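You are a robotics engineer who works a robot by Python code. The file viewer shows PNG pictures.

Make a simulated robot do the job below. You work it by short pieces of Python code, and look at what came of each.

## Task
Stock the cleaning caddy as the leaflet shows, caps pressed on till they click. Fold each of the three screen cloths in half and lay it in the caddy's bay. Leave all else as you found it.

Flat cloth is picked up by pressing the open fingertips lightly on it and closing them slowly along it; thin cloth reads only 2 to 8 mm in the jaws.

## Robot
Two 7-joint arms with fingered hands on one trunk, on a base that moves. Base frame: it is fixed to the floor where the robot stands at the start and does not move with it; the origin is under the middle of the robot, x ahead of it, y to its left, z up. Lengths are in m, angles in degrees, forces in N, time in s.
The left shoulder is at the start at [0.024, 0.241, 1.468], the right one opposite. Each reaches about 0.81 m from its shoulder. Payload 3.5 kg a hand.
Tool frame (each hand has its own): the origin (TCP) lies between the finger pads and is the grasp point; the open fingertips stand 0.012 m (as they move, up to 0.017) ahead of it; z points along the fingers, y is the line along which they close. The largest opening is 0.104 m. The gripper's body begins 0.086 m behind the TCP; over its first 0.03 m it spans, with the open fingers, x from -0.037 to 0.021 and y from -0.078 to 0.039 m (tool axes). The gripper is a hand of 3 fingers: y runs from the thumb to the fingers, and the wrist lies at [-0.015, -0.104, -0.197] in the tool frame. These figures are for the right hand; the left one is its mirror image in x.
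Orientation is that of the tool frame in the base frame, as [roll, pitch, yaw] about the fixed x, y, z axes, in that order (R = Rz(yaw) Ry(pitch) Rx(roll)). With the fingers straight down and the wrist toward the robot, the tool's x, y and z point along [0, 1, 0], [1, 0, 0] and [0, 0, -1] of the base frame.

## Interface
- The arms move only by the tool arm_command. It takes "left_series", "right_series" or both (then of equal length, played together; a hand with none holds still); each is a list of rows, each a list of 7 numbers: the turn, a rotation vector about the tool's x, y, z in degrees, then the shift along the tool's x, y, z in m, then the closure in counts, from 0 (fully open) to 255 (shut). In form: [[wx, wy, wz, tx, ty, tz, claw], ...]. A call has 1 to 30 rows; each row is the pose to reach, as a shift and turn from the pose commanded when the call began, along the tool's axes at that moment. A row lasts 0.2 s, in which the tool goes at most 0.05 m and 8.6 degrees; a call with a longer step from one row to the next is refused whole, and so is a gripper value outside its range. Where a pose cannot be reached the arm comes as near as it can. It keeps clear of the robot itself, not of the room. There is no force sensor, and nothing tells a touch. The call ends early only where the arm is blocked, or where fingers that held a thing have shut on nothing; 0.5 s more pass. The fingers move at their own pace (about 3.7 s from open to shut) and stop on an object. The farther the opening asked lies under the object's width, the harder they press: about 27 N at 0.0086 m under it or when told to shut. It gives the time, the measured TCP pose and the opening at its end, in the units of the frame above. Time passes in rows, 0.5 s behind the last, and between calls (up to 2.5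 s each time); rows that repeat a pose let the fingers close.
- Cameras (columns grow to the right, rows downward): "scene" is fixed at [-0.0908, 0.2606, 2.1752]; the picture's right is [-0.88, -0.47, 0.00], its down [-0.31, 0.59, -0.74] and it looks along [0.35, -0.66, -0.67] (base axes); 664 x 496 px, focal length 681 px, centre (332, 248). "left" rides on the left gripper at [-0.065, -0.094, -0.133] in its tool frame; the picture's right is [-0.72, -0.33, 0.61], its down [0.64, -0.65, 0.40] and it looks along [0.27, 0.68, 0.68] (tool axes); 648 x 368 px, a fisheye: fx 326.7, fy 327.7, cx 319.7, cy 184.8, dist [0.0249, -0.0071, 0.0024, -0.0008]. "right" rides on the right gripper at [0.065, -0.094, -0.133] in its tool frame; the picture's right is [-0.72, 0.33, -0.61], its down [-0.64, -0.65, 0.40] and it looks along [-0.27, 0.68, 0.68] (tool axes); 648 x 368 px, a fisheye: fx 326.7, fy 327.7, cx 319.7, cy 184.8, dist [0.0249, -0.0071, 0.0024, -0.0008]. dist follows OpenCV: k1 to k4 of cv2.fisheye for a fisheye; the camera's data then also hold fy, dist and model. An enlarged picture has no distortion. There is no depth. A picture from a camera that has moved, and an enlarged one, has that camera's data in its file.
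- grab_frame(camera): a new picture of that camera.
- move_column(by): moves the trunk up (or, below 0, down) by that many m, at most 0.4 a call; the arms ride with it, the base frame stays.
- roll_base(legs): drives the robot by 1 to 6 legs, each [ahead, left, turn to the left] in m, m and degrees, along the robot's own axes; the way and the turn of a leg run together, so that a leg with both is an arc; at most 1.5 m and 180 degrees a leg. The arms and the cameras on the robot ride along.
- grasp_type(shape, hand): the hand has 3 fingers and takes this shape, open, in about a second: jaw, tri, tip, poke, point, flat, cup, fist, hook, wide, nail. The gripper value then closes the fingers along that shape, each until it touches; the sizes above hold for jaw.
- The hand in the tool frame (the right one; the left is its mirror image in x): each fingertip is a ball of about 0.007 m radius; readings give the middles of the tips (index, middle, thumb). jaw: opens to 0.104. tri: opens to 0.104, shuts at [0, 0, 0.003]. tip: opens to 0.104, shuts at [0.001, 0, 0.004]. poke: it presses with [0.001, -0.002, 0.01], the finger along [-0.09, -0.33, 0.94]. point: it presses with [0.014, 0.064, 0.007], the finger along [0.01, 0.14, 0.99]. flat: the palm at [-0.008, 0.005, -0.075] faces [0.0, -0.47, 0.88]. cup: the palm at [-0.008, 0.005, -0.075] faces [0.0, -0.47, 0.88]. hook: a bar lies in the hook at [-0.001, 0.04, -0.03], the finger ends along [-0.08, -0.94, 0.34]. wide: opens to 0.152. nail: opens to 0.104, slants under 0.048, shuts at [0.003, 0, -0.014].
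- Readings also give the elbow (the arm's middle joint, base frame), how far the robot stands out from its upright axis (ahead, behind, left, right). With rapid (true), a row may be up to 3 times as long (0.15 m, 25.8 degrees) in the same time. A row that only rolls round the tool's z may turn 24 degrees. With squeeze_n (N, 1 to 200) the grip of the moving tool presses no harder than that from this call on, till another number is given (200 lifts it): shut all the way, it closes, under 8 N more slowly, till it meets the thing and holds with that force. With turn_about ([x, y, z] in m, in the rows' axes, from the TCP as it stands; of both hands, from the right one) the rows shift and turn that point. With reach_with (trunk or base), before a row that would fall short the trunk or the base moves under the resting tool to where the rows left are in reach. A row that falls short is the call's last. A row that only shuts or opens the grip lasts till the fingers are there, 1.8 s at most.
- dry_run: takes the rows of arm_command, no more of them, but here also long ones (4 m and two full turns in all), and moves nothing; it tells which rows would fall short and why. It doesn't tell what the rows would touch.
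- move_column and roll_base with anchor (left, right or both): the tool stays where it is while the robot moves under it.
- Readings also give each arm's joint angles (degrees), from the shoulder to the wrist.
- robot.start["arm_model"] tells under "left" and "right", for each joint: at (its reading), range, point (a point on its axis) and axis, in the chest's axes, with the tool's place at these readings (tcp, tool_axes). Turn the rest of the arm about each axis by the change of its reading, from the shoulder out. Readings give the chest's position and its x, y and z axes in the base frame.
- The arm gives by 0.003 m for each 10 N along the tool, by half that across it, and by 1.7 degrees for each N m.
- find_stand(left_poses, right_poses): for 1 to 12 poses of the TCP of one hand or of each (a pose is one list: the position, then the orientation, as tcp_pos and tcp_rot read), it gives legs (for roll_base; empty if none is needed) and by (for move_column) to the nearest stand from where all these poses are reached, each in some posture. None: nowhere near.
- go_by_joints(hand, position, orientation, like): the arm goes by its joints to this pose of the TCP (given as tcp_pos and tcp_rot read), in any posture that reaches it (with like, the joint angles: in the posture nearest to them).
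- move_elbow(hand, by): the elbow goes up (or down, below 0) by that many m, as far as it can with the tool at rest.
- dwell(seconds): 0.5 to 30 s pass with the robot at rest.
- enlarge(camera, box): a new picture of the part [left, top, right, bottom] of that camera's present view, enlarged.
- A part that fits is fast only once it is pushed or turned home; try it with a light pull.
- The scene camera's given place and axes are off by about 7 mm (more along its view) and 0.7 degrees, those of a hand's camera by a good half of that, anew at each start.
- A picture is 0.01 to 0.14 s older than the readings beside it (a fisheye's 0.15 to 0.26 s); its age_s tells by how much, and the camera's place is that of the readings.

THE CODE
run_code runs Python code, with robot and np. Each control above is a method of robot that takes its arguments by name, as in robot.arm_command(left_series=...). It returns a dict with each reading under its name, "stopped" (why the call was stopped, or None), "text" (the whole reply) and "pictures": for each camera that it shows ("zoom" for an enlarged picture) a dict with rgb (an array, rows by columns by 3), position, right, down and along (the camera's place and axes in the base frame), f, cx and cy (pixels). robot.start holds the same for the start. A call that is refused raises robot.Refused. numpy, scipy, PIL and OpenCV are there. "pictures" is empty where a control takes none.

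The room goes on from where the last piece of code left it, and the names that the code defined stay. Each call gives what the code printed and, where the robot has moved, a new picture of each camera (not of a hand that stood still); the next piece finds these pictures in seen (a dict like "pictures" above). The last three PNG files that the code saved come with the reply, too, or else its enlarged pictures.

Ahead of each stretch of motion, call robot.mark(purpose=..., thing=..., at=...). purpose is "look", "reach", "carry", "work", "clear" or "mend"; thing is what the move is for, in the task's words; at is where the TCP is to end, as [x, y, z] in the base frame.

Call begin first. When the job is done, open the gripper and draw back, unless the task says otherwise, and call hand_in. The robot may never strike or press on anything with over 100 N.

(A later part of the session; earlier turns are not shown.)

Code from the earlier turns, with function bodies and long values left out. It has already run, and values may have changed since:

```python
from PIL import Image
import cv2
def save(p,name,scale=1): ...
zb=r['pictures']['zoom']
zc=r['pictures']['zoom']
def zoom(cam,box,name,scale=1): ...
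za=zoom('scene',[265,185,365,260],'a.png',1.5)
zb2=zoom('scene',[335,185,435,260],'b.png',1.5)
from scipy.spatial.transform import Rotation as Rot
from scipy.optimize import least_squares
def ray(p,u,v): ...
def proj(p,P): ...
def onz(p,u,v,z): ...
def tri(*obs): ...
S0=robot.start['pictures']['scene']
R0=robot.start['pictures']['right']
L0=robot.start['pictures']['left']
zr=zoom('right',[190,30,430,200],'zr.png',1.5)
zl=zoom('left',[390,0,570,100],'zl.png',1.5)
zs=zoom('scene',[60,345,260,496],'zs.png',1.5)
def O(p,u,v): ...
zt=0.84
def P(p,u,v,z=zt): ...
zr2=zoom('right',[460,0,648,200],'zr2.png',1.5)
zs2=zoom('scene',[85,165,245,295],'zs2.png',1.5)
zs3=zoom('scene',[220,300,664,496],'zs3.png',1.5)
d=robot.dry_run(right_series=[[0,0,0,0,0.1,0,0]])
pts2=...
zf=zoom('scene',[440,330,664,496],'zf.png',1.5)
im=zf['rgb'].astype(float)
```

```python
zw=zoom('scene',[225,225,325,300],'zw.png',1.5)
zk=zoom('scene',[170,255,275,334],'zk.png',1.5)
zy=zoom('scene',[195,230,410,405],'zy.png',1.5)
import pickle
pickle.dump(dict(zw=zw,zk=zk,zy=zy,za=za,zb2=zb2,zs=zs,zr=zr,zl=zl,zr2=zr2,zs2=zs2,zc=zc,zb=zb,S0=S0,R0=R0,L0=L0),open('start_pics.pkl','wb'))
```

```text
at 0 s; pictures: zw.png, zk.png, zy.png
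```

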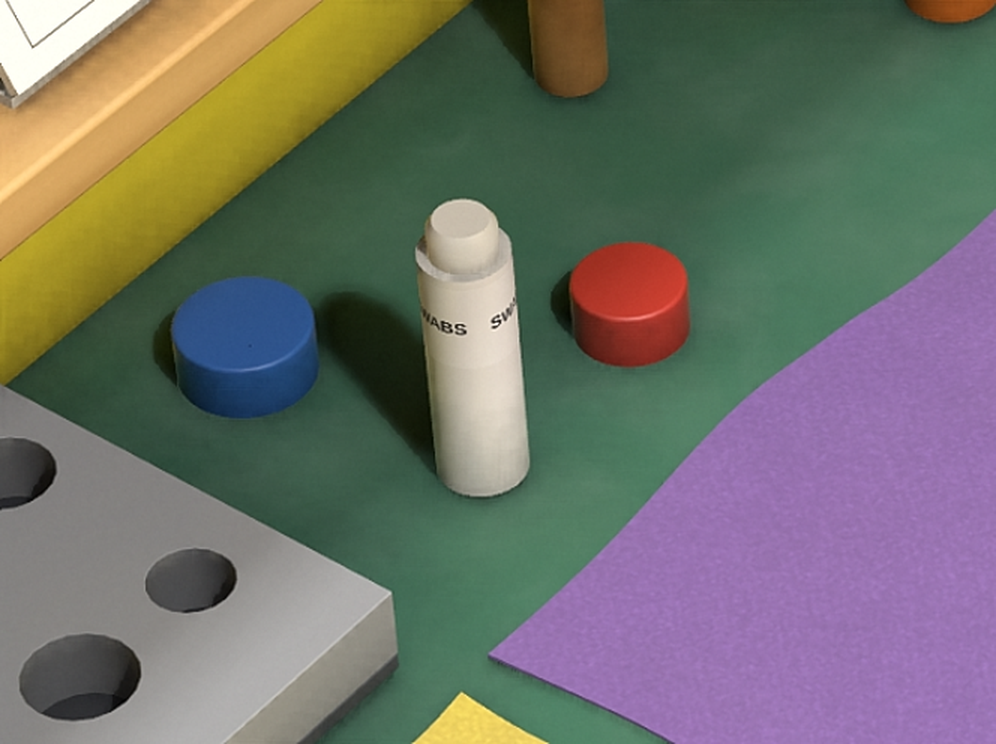

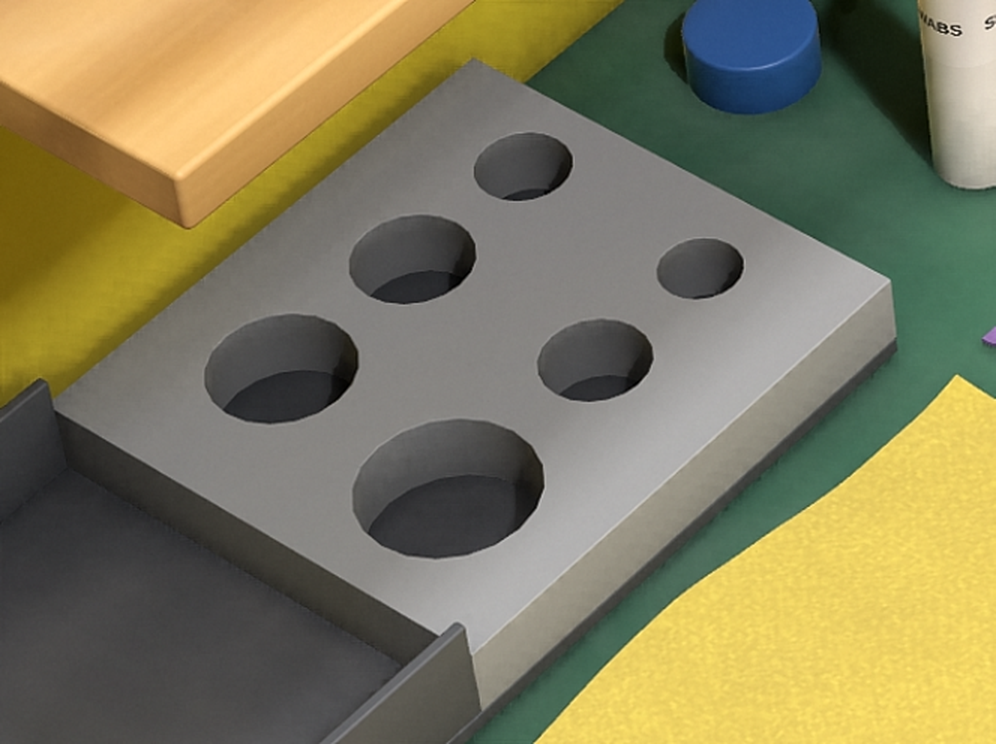

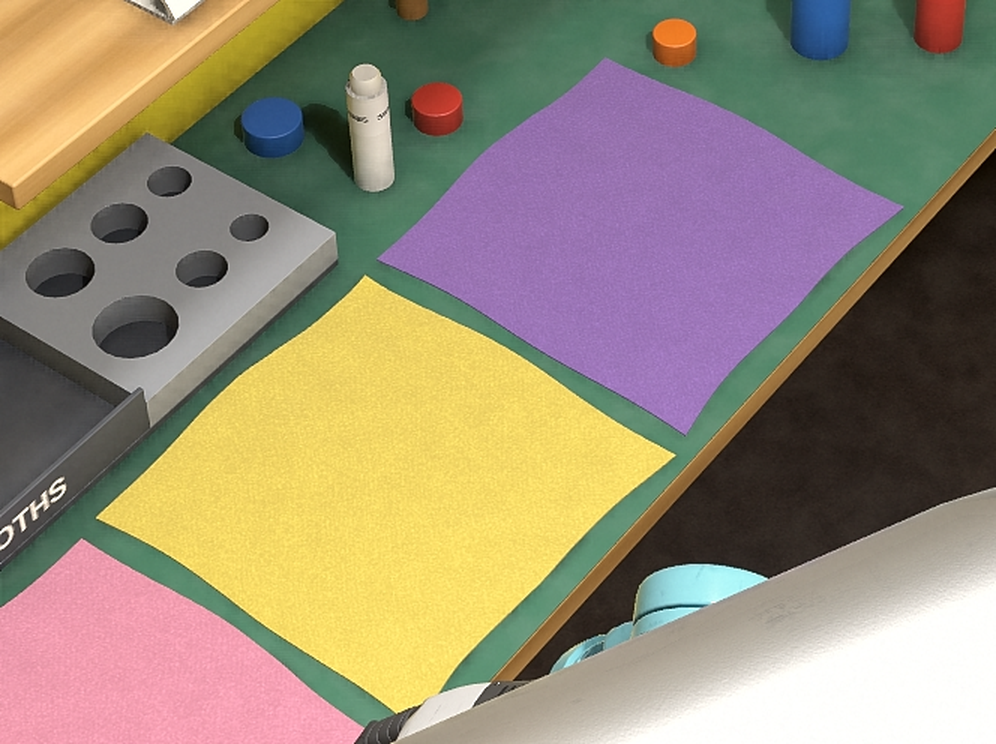

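```python
from scipy import ndimage as ndi
from PIL import ImageDraw
CORR={'scene':np.zeros(6),'right':np.zeros(6),'left':np.zeros(6)}
def cor(p,c=None):
    c=CORR[p['cam']] if c is None else c
    R=np.stack([p['right'],p['down'],p['along']],1)
    U,_,Vt=np.linalg.svd(R);R=U@Vt
    R2=R@Rot.from_rotvec(c[3:]).as_matrix()
    q=dict(p);q['position']=np.array(p['position'])+R@c[:3];q['right'],q['down'],q['along']=R2.T
    return q
for p in (zw,zk,zy,za,zb2,zs,zs2,zc,zb,S0,zs3): p['cam']='scene'
for p in (zr,zr2,R0): p['cam']='right'
for p in (zl,L0): p['cam']='left'
def zoom(cam,box,name=None,scale=1.5):
    r=robot.enlarge(camera=cam,box=[int(round(b)) for b in box]); z=r['pictures']['zoom']; z['cam']=cam
    if name: save(z,name,scale)
    return z
def arc(p,c,r,z,a0,a1,n):
    # angle 0 = toward camera
    d=np.array(p['position'][:2])-np.array(c[:2]); b=np.arctan2(d[1],d[0])
    a=b+np.radians(np.linspace(a0,a1,n))
    return np.stack([c[0]+r*np.cos(a),c[1]+r*np.sin(a),np.full(n,z)],1)
def side(p,c,r,z0,z1,s,n):
    d=np.array(p['position'][:2])-np.array(c[:2]); b=np.arctan2(d[1],d[0])
    a=b+s*np.arccos(r/np.linalg.norm(d))
    return np.stack([np.full(n,c[0]+r*np.cos(a)),np.full(n,c[1]+r*np.sin(a)),np.linspace(z0,z1,n)],1)
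def curves(p,kind,m,zt):
    c=m[:2]
    if kind=='bottle':
        R,Hs,Rn,Rt,H=m[2:7]
        return [arc(p,c,R,zt,-70,70,14),side(p,c,R,zt+.004,zt+Hs-.004,1,12),side(p,c,R,zt+.004,zt+Hs-.004,-1,12),arc(p,c,Rn,zt+Hs,-70,70,10),arc(p,c,Rt,zt+H,130,230,10),side(p,c,Rn,zt+Hs+.003,zt+H-.006,1,4),side(p,c,Rn,zt+Hs+.003,zt+H-.006,-1,4),arc(p,c,Rt,zt+H,-50,50,8)]
    if kind=='cap':
        R,H=m[2:4]
        return [arc(p,c,R,zt,-75,75,16),side(p,c,R,zt+.002,zt+H-.003,1,6),side(p,c,R,zt+.002,zt+H-.003,-1,6),arc(p,c,R-.0004,zt+H-.0003,105,255,16)]
    if kind=='brush':
        R,H=m[2:4]
        return [arc(p,c,R,zt,-70,70,12),side(p,c,R,zt+.004,zt+.06,1,12),side(p,c,R,zt+.004,zt+.06,-1,12),arc(p,c,R*.8,zt+H,0,350,14)]
    if kind=='hole':
        R,H=m[2:4]
        return [arc(p,c,R,zt+H,0,350,36)]
def pn(q,cs):
    U=[];N=[]
    for c in cs:
        u=proj(q,c);t=np.gradient(u,axis=0);t/=np.linalg.norm(t,axis=1)[:,None]+1e-12
        U.append(u);N.append(np.stack([-t[:,1],t[:,0]],1))
    return np.concatenate(U),np.concatenate(N)
def smooth(p,s):
    key=('sm',s)
    if key not in p: p[key]=ndi.gaussian_filter(np.sqrt(p['rgb'].astype(float))*16,(s,s,0))
    return p[key]
def edges(p,U,N,w,s=1.0):
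    im=smooth(p,s); t=np.arange(-w-1,w+1.01,0.25)
    X=U[:,None,:]+N[:,None,:]*t[None,:,None]
    v=np.stack([ndi.map_coordinates(im[...,c],[X[...,1],X[...,0]],order=1,mode='nearest') for c in range(3)],-1)
    g=np.linalg.norm(v[:,8:]-v[:,:-8],axis=-1)/2; tt=t[4:-4]
    i=np.argmax(g*(1-0.3*(tt/w)**2),1); G=g[np.arange(len(U)),i]
    ok=(G>2.0)&(i>0)&(i<len(tt)-1)&(U[:,0]>3)&(U[:,1]>3)&(U[:,0]<im.shape[1]-4)&(U[:,1]<im.shape[0]-4)
    return U+N*tt[i][:,None],ok
def overlay(p,css,name,scale=1.5,pts=None,crop=None):
    q=cor(p); im=Image.fromarray(p['rgb']).resize((int(p['rgb'].shape[1]*scale),int(p['rgb'].shape[0]*scale)),Image.LANCZOS); d=ImageDraw.Draw(im)
    for c in css:
        u=(proj(q,np.atleast_2d(c))+.5)*scale-.5
        for a in u: d.ellipse([a[0]-1,a[1]-1,a[0]+1,a[1]+1],fill=(255,0,255))
    if pts is not None:
        for a in (pts+.5)*scale-.5: d.point([a[0],a[1]],fill=(0,255,255))
    if crop: im=im.crop(crop)
    if name: im.save(name)
    return im
def fit1(p,kind,m,zt,ws=(6,4,2.5,2),free=None):
    q=cor(p); m=np.array(m,float); free=list(range(len(m))) if free is None else free
    for w in ws:
        U,N=pn(q,curves(q,kind,m,zt)); E,ok=edges(p,U,N,w); m0=m.copy()
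        def f(x):
            mm=m0.copy();mm[free]=x
            U2,_=pn(q,curves(q,kind,mm,zt)); return np.r_[(((U2-E)*N).sum(1))[ok],(x-m0[free])*100]
        s=least_squares(f,m[free],loss='soft_l1',f_scale=0.4,x_scale=0.001); m[free]=s.x
    return m,np.median(np.abs(s.fun)),ok.mean()
def init_cap(p,ut,vt,wpx,vb):
    # top centre px, width px, bottom-front v (1.5x px)
    H=0.022
    for _ in range(5):
        c=onz(*O(p,ut,vt),zt+H); dist=(c-p['position'])@p['along']; R=wpx/1.5/2*dist/p['f']
        Hs=np.linspace(0.01,0.15,1401)
        cs=[onz(*O(p,ut,vt),zt+h) for h in Hs]
        e=[abs(proj(p,arc(p,cc,R,zt,0,0,1))[0,1]-((vb+.5)/1.5-.5)) for cc in cs]
        H=Hs[np.argmin(e)]
    c=onz(*O(p,ut,vt),zt+H)
    return c[0],c[1],R,H
OBJ={}
capsI=dict(bluecap=(zw,244,324,143,417),redcap=(zw,630,281,119,366),orcap=(za,786,523,101,601),yelcap=(za,611,155,159,249),whitecap=(zb2,290,309,86,382))
for n,(p,*a) in capsI.items():
    m,e,o=fit1(p,'cap',init_cap(p,*a),zt); OBJ[n]=dict(kind='cap',m=m,sp=p); print(n,m,round(e,2),o)
botI=dict(white=(zw,461,219,94,497,.73,.60),yellow=(za,342,183,166,390,.86,.81),orange=(za,551,236,100,419,.79,.67),blue=(zb2,443,272,138,586,.85,.78),red=(zb2,727,303,114,571,.82,.73))
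for n,(p,ut,vt,w,vb,rn,rt) in botI.items():
    x,y,R,H=init_cap(p,ut,vt,w,vb)
    m,e,o=fit1(p,'bottle',[x,y,R,H-.018,R*rn,R*rt,H],zt,ws=(4,3,2,2)); OBJ[n]=dict(kind='bottle',m=m,sp=p); print(n,m,round(e,2),o)
m,e,o=fit1(za,'brush',init_cap(za,156,235,74,493),zt,ws=(4,3,2)); OBJ['brush']=dict(kind='brush',m=m,sp=za); print('brush',m,e,o)
# block height
for (a,b) in (((891,280),(897,338)),((891,280),(898,349)),((473,654),(481,711))):
    B=onz(*O(zk,*b),zt); hs=np.linspace(0,.06,601); print(hs[np.argmin([np.linalg.norm(proj(zk,B+[0,0,h])-np.array(O(zk,*a)[1:])) for h in hs])])
for n,(u,v,w) in dict(hblue=(281,368,153),hred=(412,259,127),hwhite=(523,166,98),hyellow=(448,488,191),horange=(595,360,114),hbrush=(700,268,86)).items():
    c=onz(*O(zk,u,v),zt+.03); R=w/3*((c-zk['position'])@zk['along'])/zk['f']
    m,e,o=fit1(zk,'hole',[c[0],c[1],R,.03],zt,free=[0,1,2],ws=(4,2,2)); OBJ[n]=dict(kind='hole',m=m,sp=zk); print(n,m,round(e,2),o)
for i,p in enumerate((zw,za,zb2)):
    overlay(p,[c for o in OBJ.values() for c in curves(p,o['kind'],o['m'],zt)],f'o{i}.png')
```

```text
bluecap [ 0.7855 -0.8908  0.0206  0.018 ] 0.01 1.0
redcap [ 0.6966 -0.9581  0.0171  0.0184] 0.03 1.0
orcap [ 0.5858 -1.0938  0.0151  0.0186] 0.01 1.0
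yelcap [ 0.7157 -1.2258  0.0255  0.0182] 0.04 0.9090909090909091
whitecap [ 0.5771 -1.2114  0.0131  0.0186] 0.13 1.0
white [ 0.7049 -0.8887  0.0133  0.0794  0.0106  0.0081  0.0939] 0.25 0.9054054054054054
yellow [ 0.7553 -1.1261  0.0255  0.0468  0.0223  0.0203  0.0615] 0.23 0.918918918918919
orange [ 0.6877 -1.1355  0.0153  0.0449  0.0121  0.01    0.0595] 0.25 0.918918918918919
blue [ 0.502  -1.1518  0.0203  0.0899  0.0174  0.0152  0.1044] 0.31 0.8918918918918919
red [ 0.4302 -1.1944  0.0172  0.0743  0.014   0.0119  0.0892] 0.26 0.9324324324324325
brush [ 0.7711 -1.0474  0.0113  0.0906] 0.24575338648440048 0.98
0.023799999999999998
0.0283
0.0232
hblue [ 0.8161 -0.6973  0.0216  0.03  ] 0.24 1.0
hred [ 0.8089 -0.7507  0.0181  0.03  ] 0.25 1.0
hwhite [ 0.8026 -0.7975  0.0143  0.03  ] 0.26 1.0
hyellow [ 0.7476 -0.6812  0.0264  0.03  ] 0.24 1.0
horange [ 0.7395 -0.7415  0.0162  0.03  ] 0.23 1.0
hbrush [ 0.7333 -0.7862  0.0124  0.03  ] 0.23 1.0
at 0 s; pictures: o0.png, o1.png, o2.png
```

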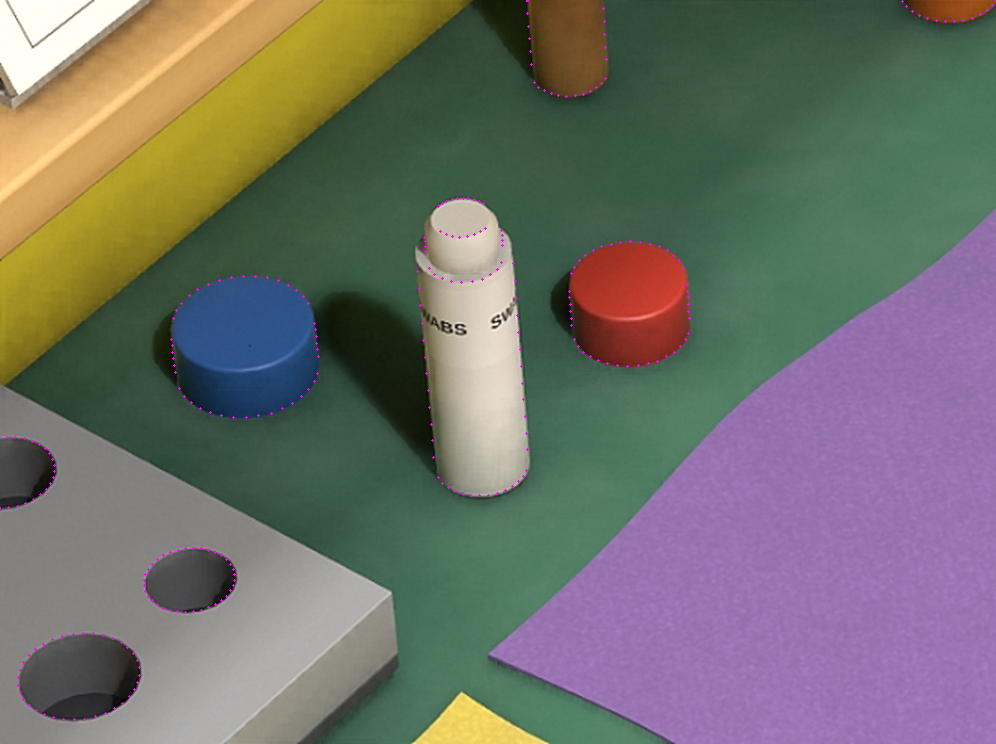

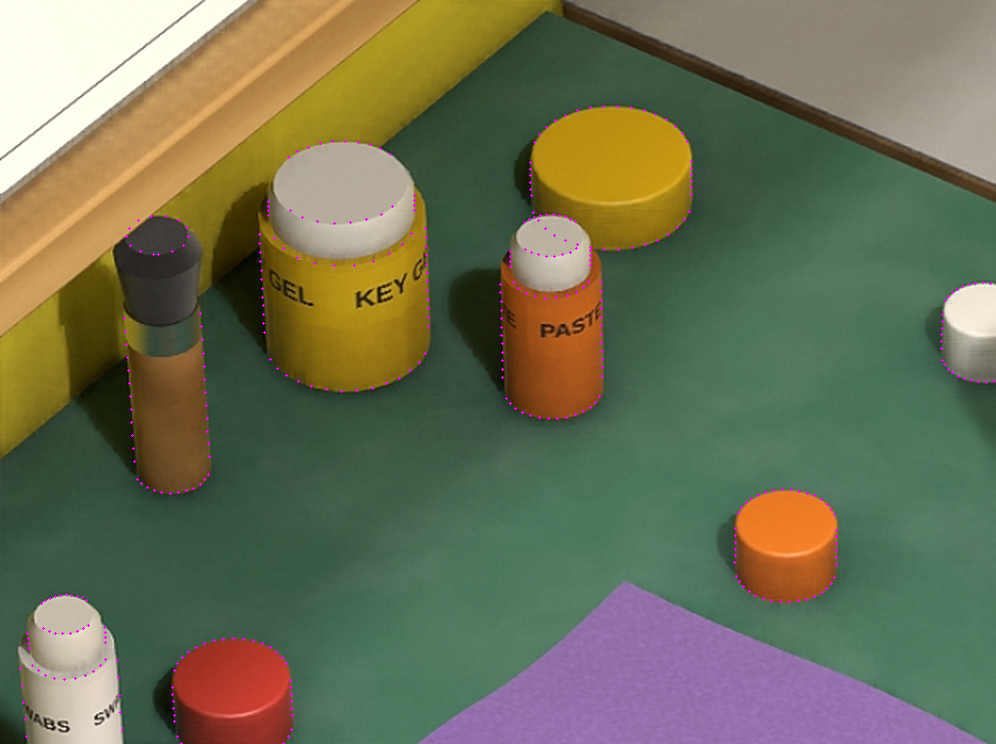

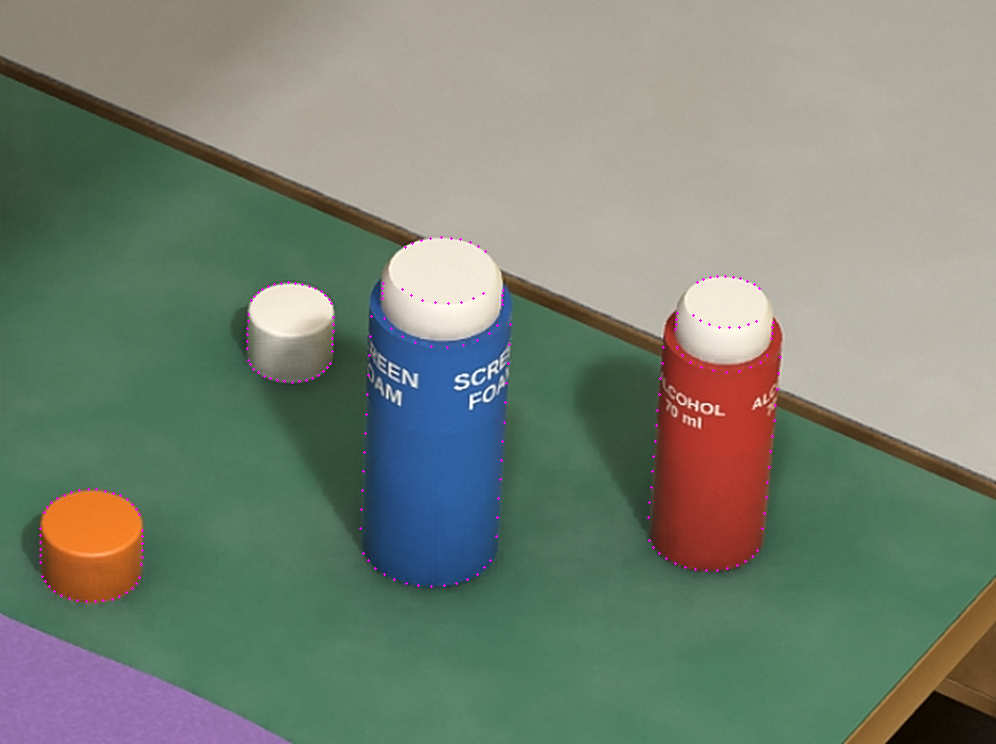

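```python
AM=robot.start['arm_model']
TH=np.radians(-8.0); RT=Rot.from_euler('z',TH).as_matrix()
def W(u,v,z): return RT@np.array([u,v,z],float)
def T(P): return np.asarray(P)@RT
def fk(h,q):
    m=AM[h]; R=np.eye(3); t=np.zeros(3); pts=[]
    for i in range(7):
        a=np.array(m['axis'][i]);a=a/np.linalg.norm(a);p=np.array(m['point'][i])
        pts.append(R@p+t)
        Ri=Rot.from_rotvec(a*np.radians(q[i]-m['at'][i])).as_matrix()
        t=R@(p-Ri@p)+t;R=R@Ri
    return R@np.array(m['tcp'])+t,R@np.array(m['tool_axes']).T,pts
def ori(h,phi,b,a=0):
    R=np.array([[0,1,0],[1,0,0],[0,0,-1.]]).T
    s=1 if h=='right' else -1
    return RT@Rot.from_euler('z',phi,degrees=True).as_matrix()@R@Rot.from_euler('x',-a,degrees=True).as_matrix()@Rot.from_euler('y',s*b,degrees=True).as_matrix()
def ik(h,P,R,cp,cR,q0=None,ez=None):
    q0=np.array(AM[h]['at'] if q0 is None else q0,float); lo,hi=np.array(AM[h]['range']).T
    def f(q):
        p,r,pts=fk(h,q); e=np.r_[(cp+cR@p-P)*100,Rot.from_matrix((cR@r).T@R).as_rotvec()*20,(q-q0)*0.0003]
        return e
    s=least_squares(f,np.clip(q0,lo+1,hi-1),bounds=(lo,hi)); p,r,pts=fk(h,s.x)
    return s.x,np.linalg.norm(s.fun[:6]),[cp+cR@a for a in pts]
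print(T(ori('right',-45,35,5).T))
for n,o in OBJ.items(): print(n,T([*o['m'][:2],0])[:2])
def wrist(h,P,R): return P+R@np.array([-0.015 if h=='right' else 0.015,-0.104,-0.197])
for ub,vb,zc_ in ((0.27,-0.66,1.28),(0.29,-0.66,1.26),(0.29,-0.66,1.22)):
    cp=W(ub,vb,zc_); print('stand',ub,vb,zc_)
    for n,z in (('hblue',0.97),('hblue',0.92),('hyellow',.9),('yelcap',0.855),('brush',.9),('bluecap',.855),('red',0.91),('blue',0.92)):
        P=np.array([*OBJ[n]['m'][:2],z]);R=ori('right',-45,37,3)
        q,e,pts=ik('right',P,R,cp,RT)
        print(n,np.round(q),round(e,2),'elbow',T(pts[3]),'wrist',T(pts[5]),round(np.linalg.norm(pts[5]-pts[1]),3))
```

```text
[[ 0.5439  0.6146  0.5714]
 [ 0.7044 -0.7044  0.0872]
 [ 0.4561  0.3551 -0.816 ]]
bluecap [ 0.9018 -0.7728]
redcap [ 0.8232 -0.8518]
orcap [ 0.7323 -1.0017]
yelcap [ 0.8793 -1.1143]
whitecap [ 0.74   -1.1193]
white [ 0.8217 -0.782 ]
yellow [ 0.9047 -1.0101]
orange [ 0.839  -1.0287]
blue [ 0.6574 -1.0707]
red [ 0.5923 -1.1229]
brush [ 0.9093 -0.9299]
hblue [ 0.9052 -0.5769]
hred [ 0.9055 -0.6309]
hwhite [ 0.9057 -0.678 ]
hyellow [ 0.8351 -0.5705]
horange [ 0.8355 -0.6314]
hbrush [ 0.8356 -0.6765]
stand 0.27 -0.66 1.28
hblue [ 52. -23. -37.  39. -27. -60. 109.] 0.0 elbow [ 0.517  -0.7666  1.1305] wrist [ 0.7335 -0.5901  1.1128] 0.567
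hblue [ 64. -23. -90.  19.  15. -49. 133.] 0.14 elbow [ 0.5291 -0.7562  1.1626] wrist [ 0.7325 -0.5916  1.063 ] 0.582
hyellow [ 32. -23. -35.  53. -42. -60. 110.] 0.0 elbow [ 0.4531 -0.7674  1.0621] wrist [ 0.6634 -0.5837  1.0428] 0.544
yelcap [ 30.  25.   4.  48.  36. -32.  27.] 0.0 elbow [ 0.453  -1.0287  1.0591] wrist [ 0.7076 -1.1275  0.9978] 0.553
brush [ 28.   6.   0.  70.  -1. -46.  57.] 0.0 elbow [ 0.4583 -0.9298  1.0298] wrist [ 0.7376 -0.9431  1.0428] 0.508
bluecap [ 29. -11.  -6.  58. -30. -39.  79.] 0.0 elbow [ 0.4583 -0.8415  1.0351] wrist [ 0.7301 -0.786   0.9978] 0.535
red [-36.  27.  34. 117.  47. -42.  40.] 0.0 elbow [ 0.1542 -1.0501  1.0542] wrist [ 0.4206 -1.1361  1.0528] 0.352
blue [-22.  24.  24. 119.  30. -51.  50.] 0.0 elbow [ 0.2137 -1.0344  1.0191] wrist [ 0.4857 -1.0839  1.0628] 0.345
stand 0.29 -0.66 1.26
hblue [ 45. -23. -33.  53. -31. -67. 102.] 0.0 elbow [ 0.5193 -0.7682  1.0854] wrist [ 0.7335 -0.5901  1.1128] 0.545
hblue [ 45. -23. -35.  43. -33. -59. 110.] 0.0 elbow [ 0.518  -0.7674  1.0844] wrist [ 0.7335 -0.5901  1.0628] 0.561
hyellow [ 27. -23. -35.  64. -43. -65. 104.] 0.0 elbow [ 0.4528 -0.7675  1.0282] wrist [ 0.6634 -0.5837  1.0428] 0.522
yelcap [ 24.  27.   5.  62.  33. -38.  35.] 0.0 elbow [ 0.444  -1.0376  1.0254] wrist [ 0.7076 -1.1275  0.9978] 0.528
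brush [ 25.   7.  -0.  80.  -1. -52.  57.] 0.0 elbow [ 0.4612 -0.9348  0.9997] wrist [ 0.7376 -0.9431  1.0428] 0.481
bluecap [ 24. -11.  -7.  70. -27. -46.  75.] 0.0 elbow [ 0.4553 -0.8394  1.0013] wrist [ 0.7301 -0.786   0.9978] 0.508
red [-40.  25.  39. 122.  50. -44.  39.] 0.0 elbow [ 0.1562 -1.0447  1.0424] wrist [ 0.4206 -1.1361  1.0528] 0.333
blue [-26.  24.  27. 125.  32. -54.  50.] 0.0 elbow [ 0.2159 -1.0359  1.0058] wrist [ 0.4857 -1.0839  1.0628] 0.322
stand 0.29 -0.66 1.22
hblue [ 47. -23. -33.  58. -29. -72.  99.] 0.0 elbow [ 0.5259 -0.7683  1.0536] wrist [ 0.7335 -0.5901  1.1128] 0.536
hblue [ 45. -23. -33.  51. -32. -65. 103.] 0.0 elbow [ 0.5183 -0.7681  1.0443] wrist [ 0.7335 -0.5901  1.0628] 0.548
hyellow [ 28. -23. -36.  71. -40. -71. 100.] 0.0 elbow [ 0.4582 -0.7672  0.9919] wrist [ 0.6634 -0.5837  1.0428] 0.507
yelcap [ 23.  28.   6.  70.  31. -45.  39.] 0.0 elbow [ 0.4401 -1.0456  0.988 ] wrist [ 0.7076 -1.1275  0.9978] 0.509
brush [ 26.   8.  -1.  86.   1. -60.  58.] 0.0 elbow [ 0.4687 -0.9422  0.9653] wrist [ 0.7376 -0.9431  1.0428] 0.465
bluecap [ 24. -10.  -9.  77. -24. -54.  72.] 0.0 elbow [ 0.4583 -0.8426  0.9622] wrist [ 0.7301 -0.786   0.9978] 0.489
red [-39.  25.  44. 127.  51. -53.  41.] 0.0 elbow [ 0.1602 -1.0471  1.0012] wrist [ 0.4206 -1.1361  1.0528] 0.309
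blue [-24.  27.  30. 130.  34. -61.  53.] 0.0 elbow [ 0.2241 -1.0484  0.9699] wrist [ 0.4857 -1.0839  1.0628] 0.299
at 0 s; pictures: none, as the robot has not moved
```

```python
ST=dict(robot.start)
def upd(r):
    for k_,v in r.items():
        if k_ not in('pictures','text'): ST[k_]=v
    if r.get('stopped'): print('STOPPED:',r['stopped'])
    return r
def pose(h): return np.array(ST[h+'_tcp_pos'],float),Rot.from_euler('xyz',ST[h+'_tcp_rot'],degrees=True).as_matrix()
def show():
    for h in('left','right'):
        print(h,'T',T(ST[h+'_tcp_pos']),'rot',ST[h+'_tcp_rot'],'open',ST[h+'_opening'],'q',ST[h+'_joint angles'],'elb',T(ST[h+'_elbow']))
    print('t',ST['t'],'base',ST['robot x, y, heading'],'chest',T(ST['chest position']),ST['stands out'])
tgt=W(0.29,-0.57,0); d=tgt[:2]-np.array(ST['robot x, y, heading'][:2])
leg=Rot.from_euler('z',4,degrees=True).as_matrix()[:2,:2]@d
print(tgt,leg)
robot.mark(purpose='reach',thing='blue screen foam bottle',at=[float(x) for x in W(0.657,-1.07,0.93)])
r=upd(robot.roll_base(legs=[[float(leg[0]),float(leg[1]),-8.0]]))
print(r['text']); show()
```

```text
[ 0.2078 -0.6048  0.    ] [ 0.2502 -0.591 ]
t: 4.4
left_tcp_pos: [0.4998, -0.6629, 0.9881]
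left_tcp_rot: [-180.0, 0.0, 82.9]
left_opening: 0.1037
left_shape: jaw
left_fingertips: [[-0.006, 0.0583, 0.0029], [0.0105, 0.0595, 0.0041], [0.0006, -0.059, 0.0022]]
left_joint angles: [1.0, 5.9, -59.8, 104.9, -28.6, -81.3, 60.1]
left_elbow: [0.291, -0.378, 1.165]
right_tcp_pos: [0.4976, -1.0037, 1.0293]
right_tcp_rot: [180.0, 0.1, 83.0]
right_opening: 0.1037
right_shape: jaw
right_fingertips: [[0.0064, 0.0578, 0.0034], [-0.0104, 0.0585, 0.0041], [-0.0001, -0.0592, 0.003]]
right_joint angles: [-25.3, 42.3, 0.5, 121.5, 22.7, -54.6, 25.1]
right_elbow: [0.118, -1.053, 1.255]
trunk travel left (down, up): [-0.562, 0.192]
robot x, y, heading: [0.2231, -0.6154, -6.9]
stands out: [0.4, 0.24, 0.31, 0.52]
chest position: [0.2232, -0.618, 1.4677]
chest axes: [[0.9923, -0.1232, -0.0096], [0.1232, 0.9924, -0.0004], [0.0096, -0.0008, 1.0]]
left T [ 0.5872 -0.5869  0.9881] rot [-180.0, 0.0, 82.9] open 0.1037 q [1.0, 5.9, -59.8, 104.9, -28.6, -81.3, 60.1] elb [ 0.3408 -0.3338  1.165 ]
right T [ 0.6324 -0.9247  1.0293] rot [180.0, 0.1, 83.0] open 0.1037 q [-25.3, 42.3, 0.5, 121.5, 22.7, -54.6, 25.1] elb [ 0.2634 -1.0263  1.255 ]
t 4.4 base [0.2231, -0.6154, -6.9] chest [ 0.307  -0.5809  1.4677] [0.4, 0.24, 0.31, 0.52]
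at 4 s; pictures: scene, right, left
```

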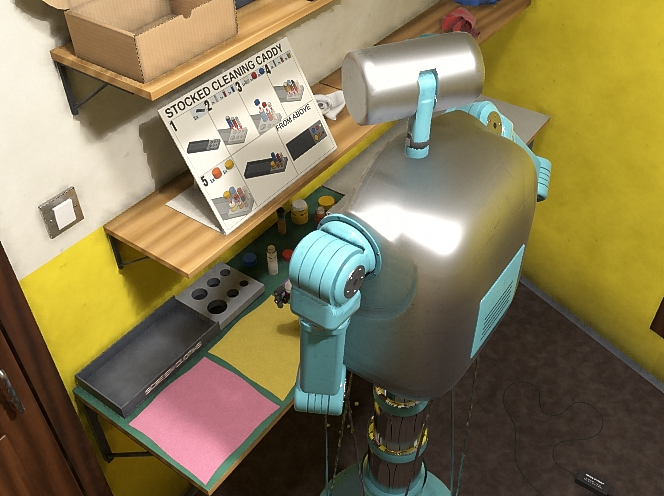

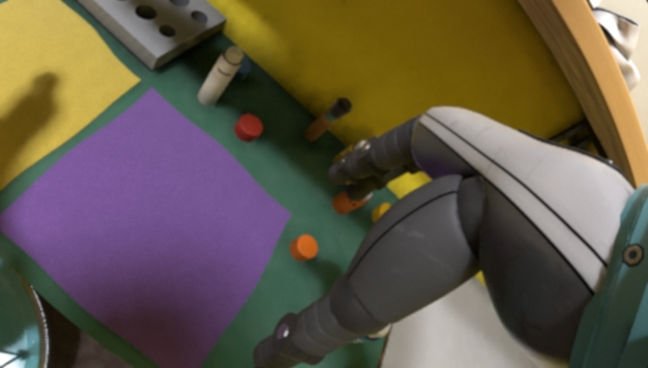

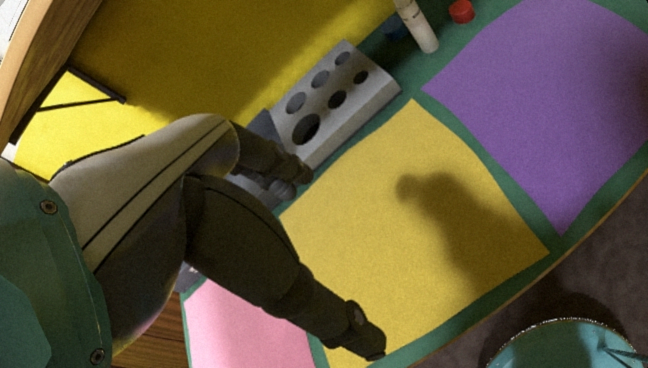

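```python
def grab(cam):
    p=robot.grab_frame(camera=cam)['pictures'][cam]; p['cam']=cam; return p
R1=grab('right');L1=grab('left');S1=grab('scene')
r1a=zoom('right',[100,0,270,150],'r1a.png')
r1b=zoom('right',[230,90,400,270],'r1b.png')
l1a=zoom('left',[280,0,480,160],'l1a.png')
```

```text
at 4 s; pictures: r1a.png, r1b.png, l1a.png
```

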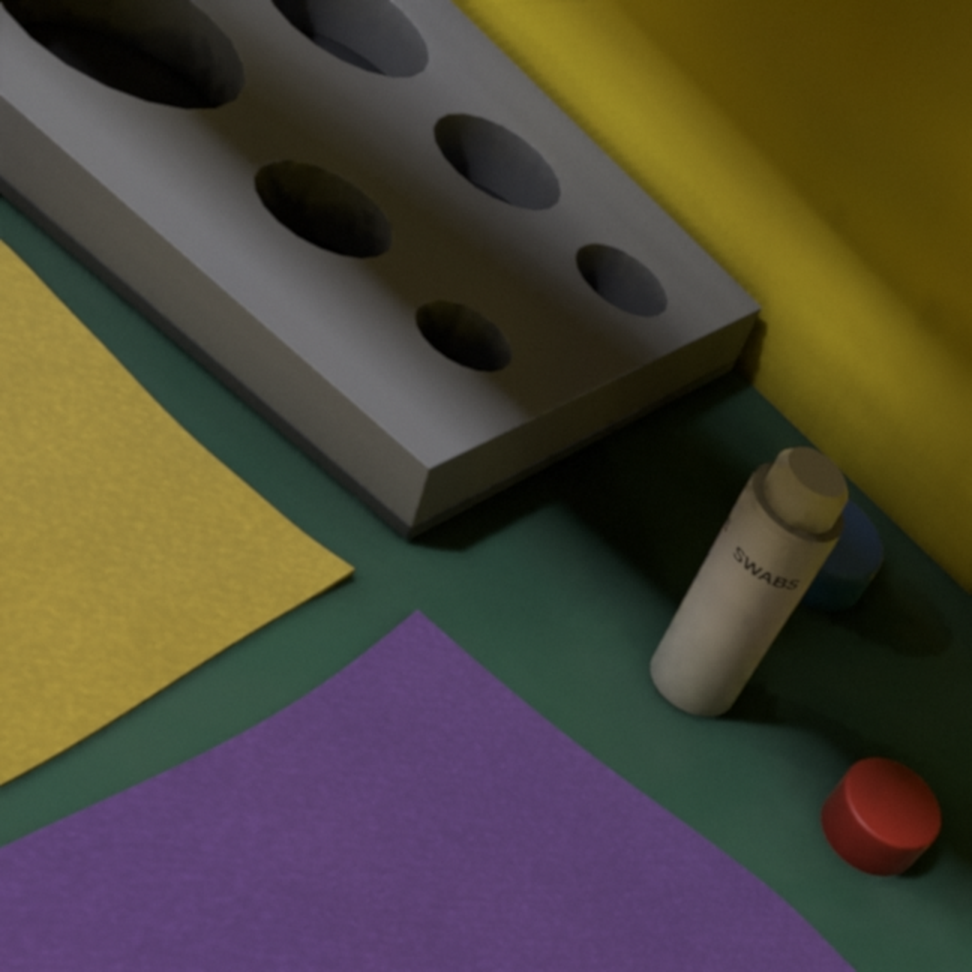

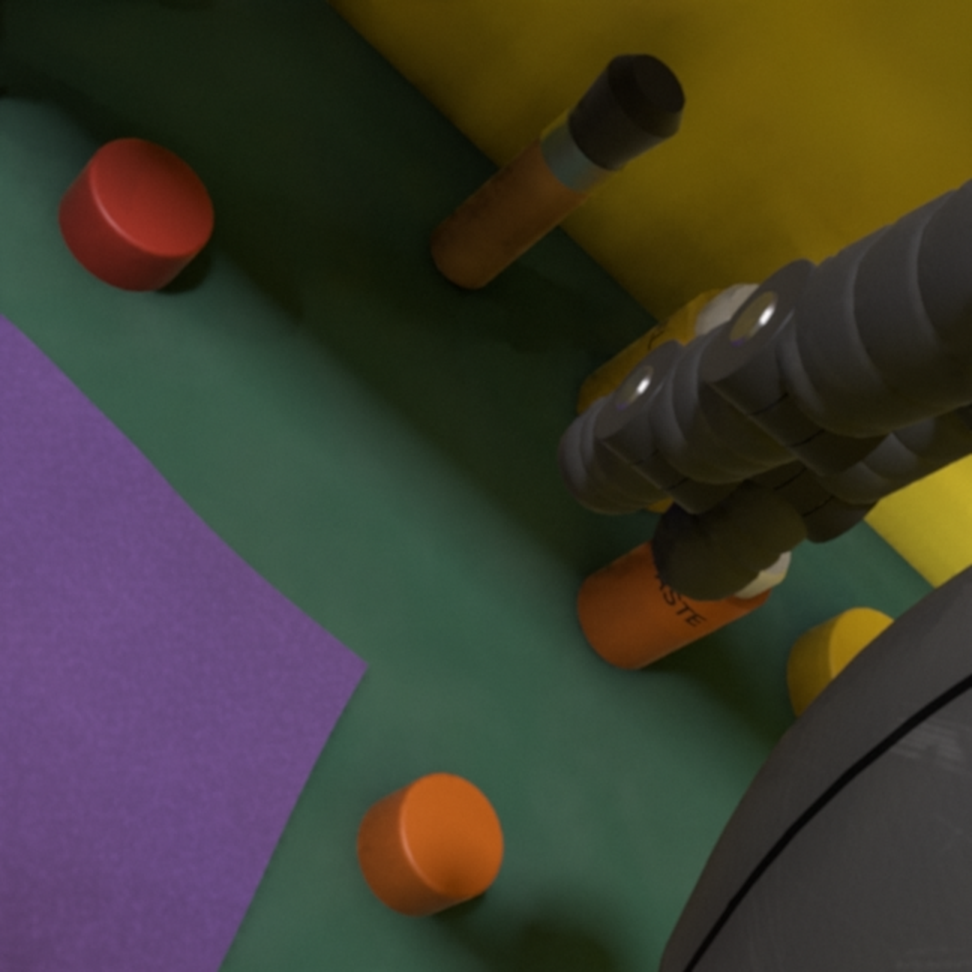

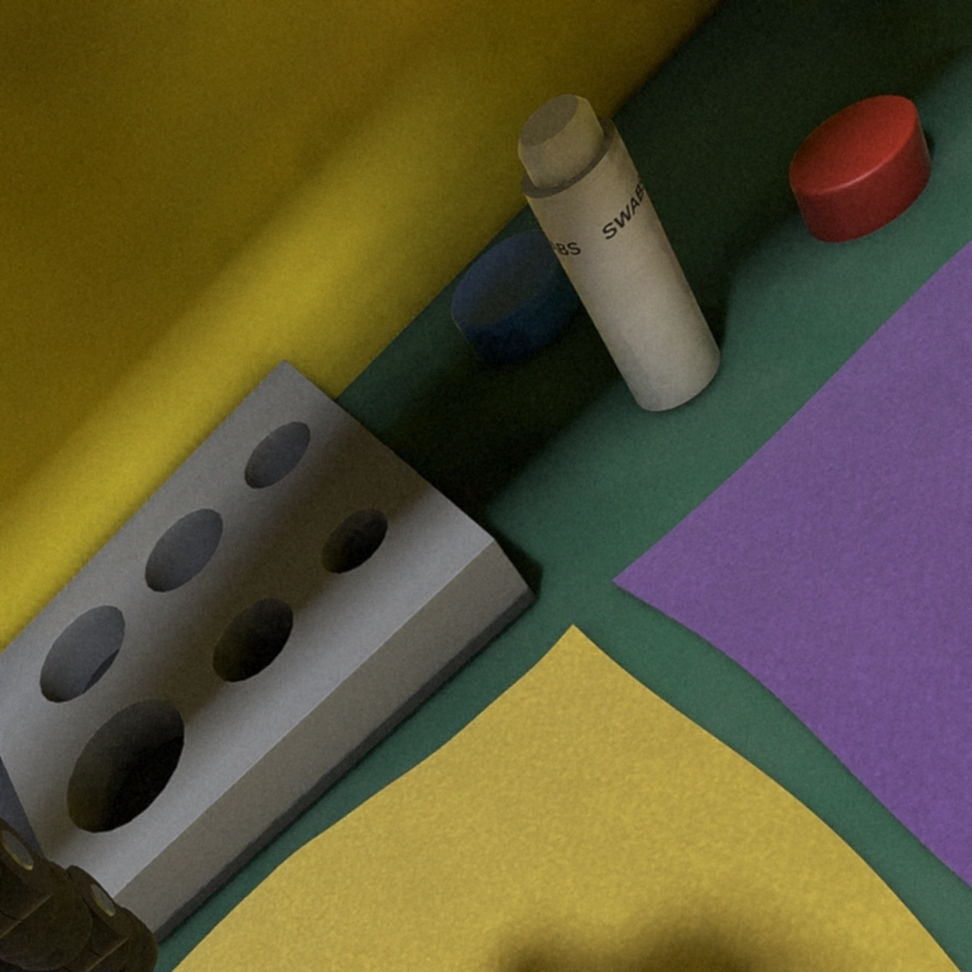

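```python
s1a=zoom('scene',[250,270,550,496],'s1a.png')
s1b=zoom('scene',[240,255,340,330],'s1b.png')
overlay(s1b,[pose('left')[0]+np.array(ST['left_fingertips'])@pose('left')[1].T],'s1b.png')
l1b=zoom('left',[420,130,648,368],'l1b.png')
```

```text
at 4 s; pictures: s1a.png, s1b.png, l1b.png
```

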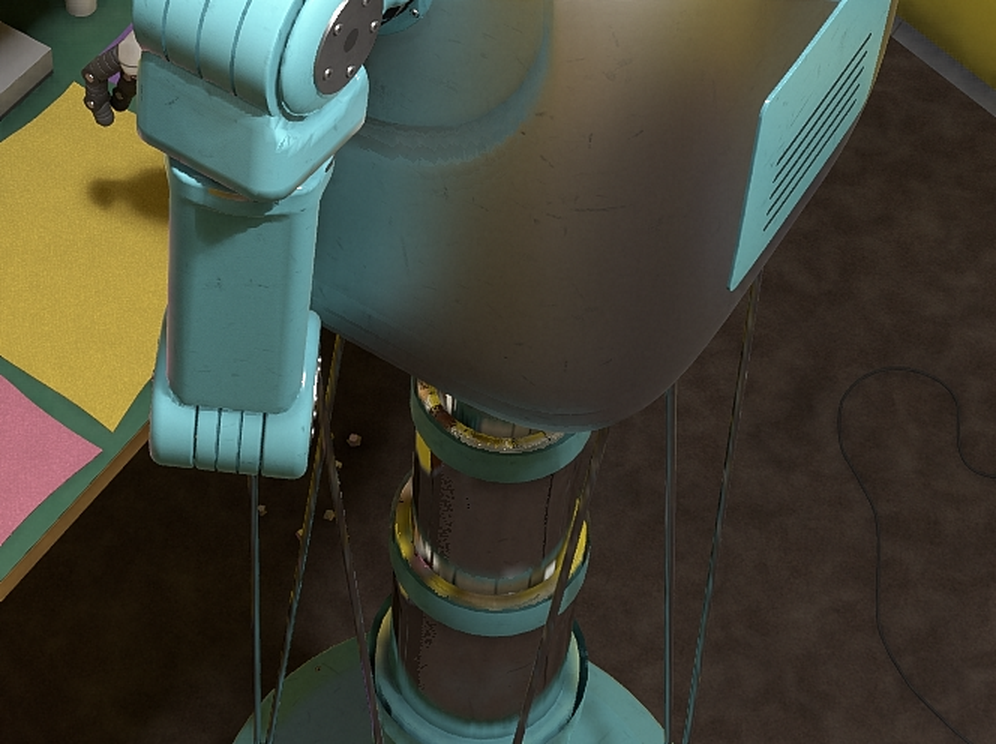

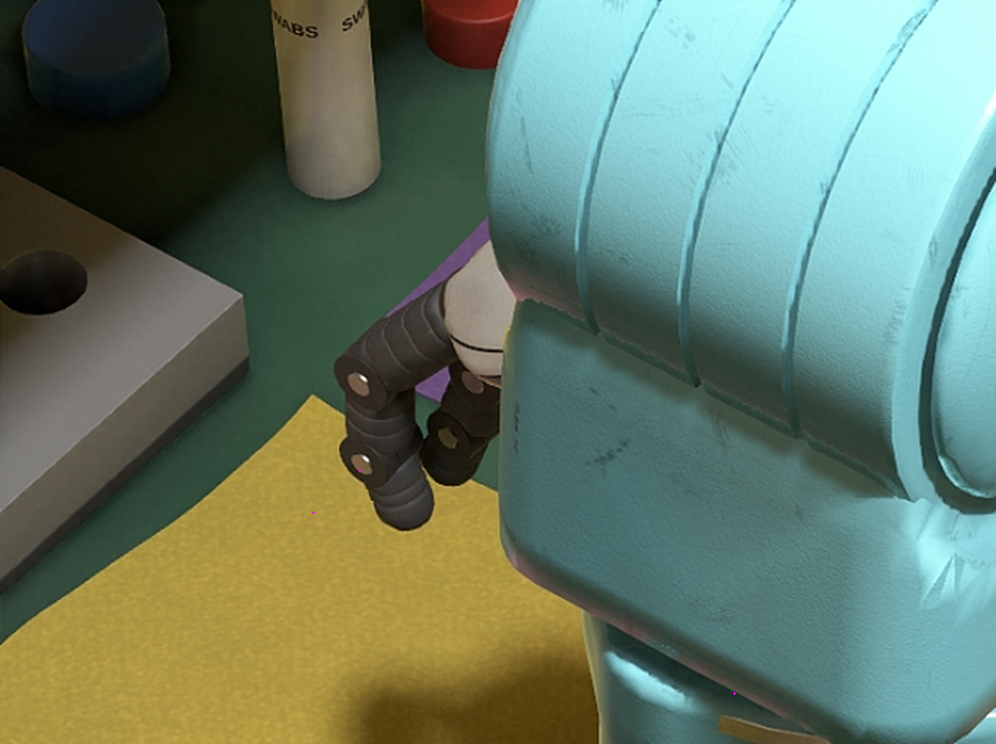

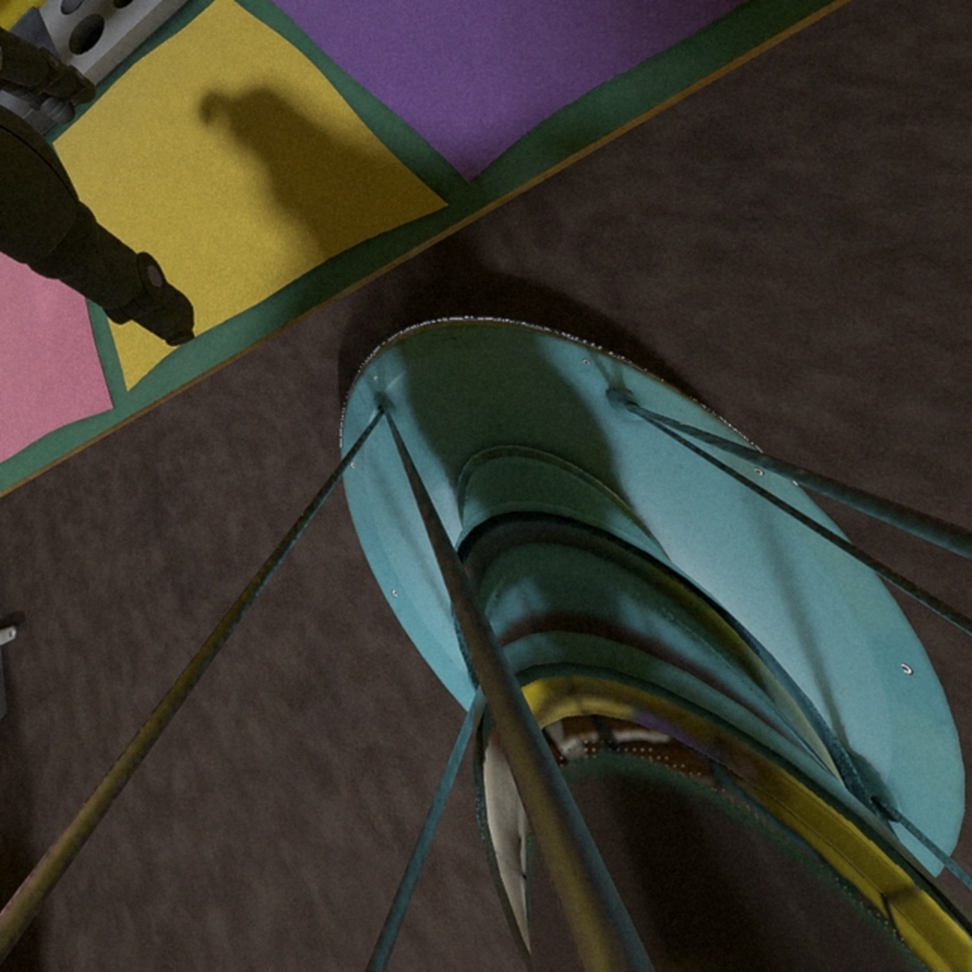

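```python
PAR={};PRI={};BLK={}
def addpar(n,v,sig=None,mean=None):
    PAR[n]=np.atleast_1d(np.array(v,float))
    if sig is not None: PRI[n]=(PAR[n].copy() if mean is None else np.array(mean,float),np.ones(len(PAR[n]))*np.array(sig,float))
addpar('scene',np.zeros(6),[.005,.005,.01]+[np.radians(.6)]*3)
for h in('left','right'): addpar(h,np.zeros(6),[.003,.003,.004]+[np.radians(.35)]*3)
addpar('zt',[0.84],0.1)
CORR=PAR
def vkey(p):
    if 'vk' not in p:
        p['vk']='v_'+p['cam']+'_%.4f_%.4f_%.4f'%tuple(p['position'])
        R=np.stack([p['right'],p['down'],p['along']],1);U,_,Vt=np.linalg.svd(R);p['R']=U@Vt
    if p['vk'] not in PAR: addpar(p['vk'],np.zeros(6),[1e-6]*6 if p['cam']=='scene' else [.0004]*3+[np.radians(.06)]*3)
    return p['vk']
def rv2m(v): return cv2.Rodrigues(np.asarray(v,float))[0]
def cor(p,c=None):
    vk=vkey(p)
    c=PAR[p['cam']]+PAR[vk] if c is None else c
    R2=p['R']@rv2m(c[3:])
    q={k_:p[k_] for k_ in('f','cx','cy','fy','dist') if k_ in p}
    q['position']=np.array(p['position'])+p['R']@c[:3];q['right'],q['down'],q['along']=R2.T
    return q
def addpt(n,p,u,v,sig=1.0,scale=1.5):
    uv=(np.array([u,v])+.5)/scale-.5; vk=vkey(p)
    if 'p_'+n not in PAR: addpar('p_'+n,onz(cor(p),*uv,PAR['zt'][0]),1.0)
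    BLK[('pt',n,id(p))]=([p['cam'],vk,'p_'+n],lambda: (proj(cor(p),PAR['p_'+n])-uv)/sig)
def addknown(n,p,P,u,v,sig=1.0,scale=1.5,view=False):
    uv=(np.array([u,v])+.5)/scale-.5; vk=vkey(p)
    BLK[('kn',n,id(p))]=([p['cam']],lambda: (proj(cor(p,PAR[p['cam']]),P)-uv)/sig)
def onplane(n,dz,sig): BLK[('pl',n)]=(['zt','p_'+n],lambda: np.array([(PAR['p_'+n][2]-PAR['zt'][0]-dz)/sig]))
def solve(it=6,verbose=False):
    names=list(PAR);off={};o=0
    for n in names: off[n]=o;o+=len(PAR[n])
    for _ in range(it):
        H=np.eye(o)*1e-3;g=np.zeros(o);cost=0
        for n,(m,s) in PRI.items():
            if n not in off: continue
            i=np.arange(len(m))+off[n];H[i,i]+=1/s**2;g[i]+=(PAR[n]-m)/s**2;cost+=(((PAR[n]-m)/s)**2).sum()
        for key,(deps,f) in BLK.items():
            r=f()
            if len(r)==0: continue
            J=[];idx=[]
            for dn in deps:
                for j in range(len(PAR[dn])):
                    x=PAR[dn][j];PAR[dn][j]=x+1e-6;J.append((f()-r)/1e-6);PAR[dn][j]=x;idx.append(off[dn]+j)
            J=np.array(J).T;c0=f.c0 if hasattr(f,'c0') else 3.0;w=1/np.sqrt(1+(r/c0)**2)
            H[np.ix_(idx,idx)]+=J.T@(J*w[:,None]);g[idx]+=J.T@(r*w);cost+=(r*r*w).sum()
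        dx=-np.linalg.solve(H,g)
        for n in names: PAR[n]+=dx[off[n]:off[n]+len(PAR[n])]
        if np.abs(dx).max()<2e-5: break
    C=np.sqrt(np.diag(np.linalg.inv(H)))
    global SIG; SIG={n:C[off[n]:off[n]+len(PAR[n])] for n in names}
    print('cost',round(cost,1))
def rep():
    for n in('scene','right','left'): print(n,PAR[n][:3]*1000,np.degrees(PAR[n][3:]),'+-',SIG[n][:3]*1000,np.degrees(SIG[n][3:]))
    print('zt',PAR['zt'],SIG['zt'])
for n,o in {**pts,**pts2}.items():
    if n=='brk': continue
    for p,u,v in o: addpt(n,p,u,v,sig=1.2)
more=dict(blkNRtop=[(r1a,429,468),(l1a,494,541),(zk,891,280)],blkFRtop=[(r1a,761,307),(l1a,285,360),(zk,473,58)],blkNRbot=[(r1a,412,539),(l1a,536,598),(zk,898,349)],
yelFR=[(r1a,354,570),(l1a,573,625),(zk,957,374)],purFL=[(r1a,417,610),(l1a,613,581),(zw,489,657)],purFR=[(r1b,367,663),(za,625,581)],
yelNR=[(l1b,448,205),(zy,676,455)],purNL=[(l1b,469,181),(zy,686,435)],yelNL=[(l1b,127,391),(s1a,110,430)],pinkNR=[(l1b,113,408),(s1a,103,451)])
for n,o in more.items():
    for p,u,v in o: addpt(n,p,u,v,sig=1.2)
for n in('pinkNL','pinkFL','yelFL','yelFR','purFL','purFR','yelNR','purNL','yelNL','pinkNR'): onplane(n,0.0015,0.001)
for n in('tabNL','tabFL','cadNLbot','blkNRbot'): onplane(n,0,0.001)
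Pl,Rl=pose('left');tl=Pl+np.array(ST['left_fingertips'])@Rl.T
addknown('lmid',s1b,tl[1],405,502,sig=3);addknown('lidx',s1b,tl[0],450,462,sig=4)
solve(10);rep()
for key,(d_,f) in BLK.items():
    if np.abs(f()).max()>1.3: print(key[:2],f())
for n in PAR:
    if n.startswith('p_'): print(n,T(PAR[n]))
```

```text
Traceback (most recent call last):
  File "code15", line 58, in <module>
    for n,o in {**pts,**pts2}.items():
               ^^^^^^^^^^^^^^
TypeError: 'list' object is not a mapping
at 4 s; pictures: none, as the robot has not moved
```

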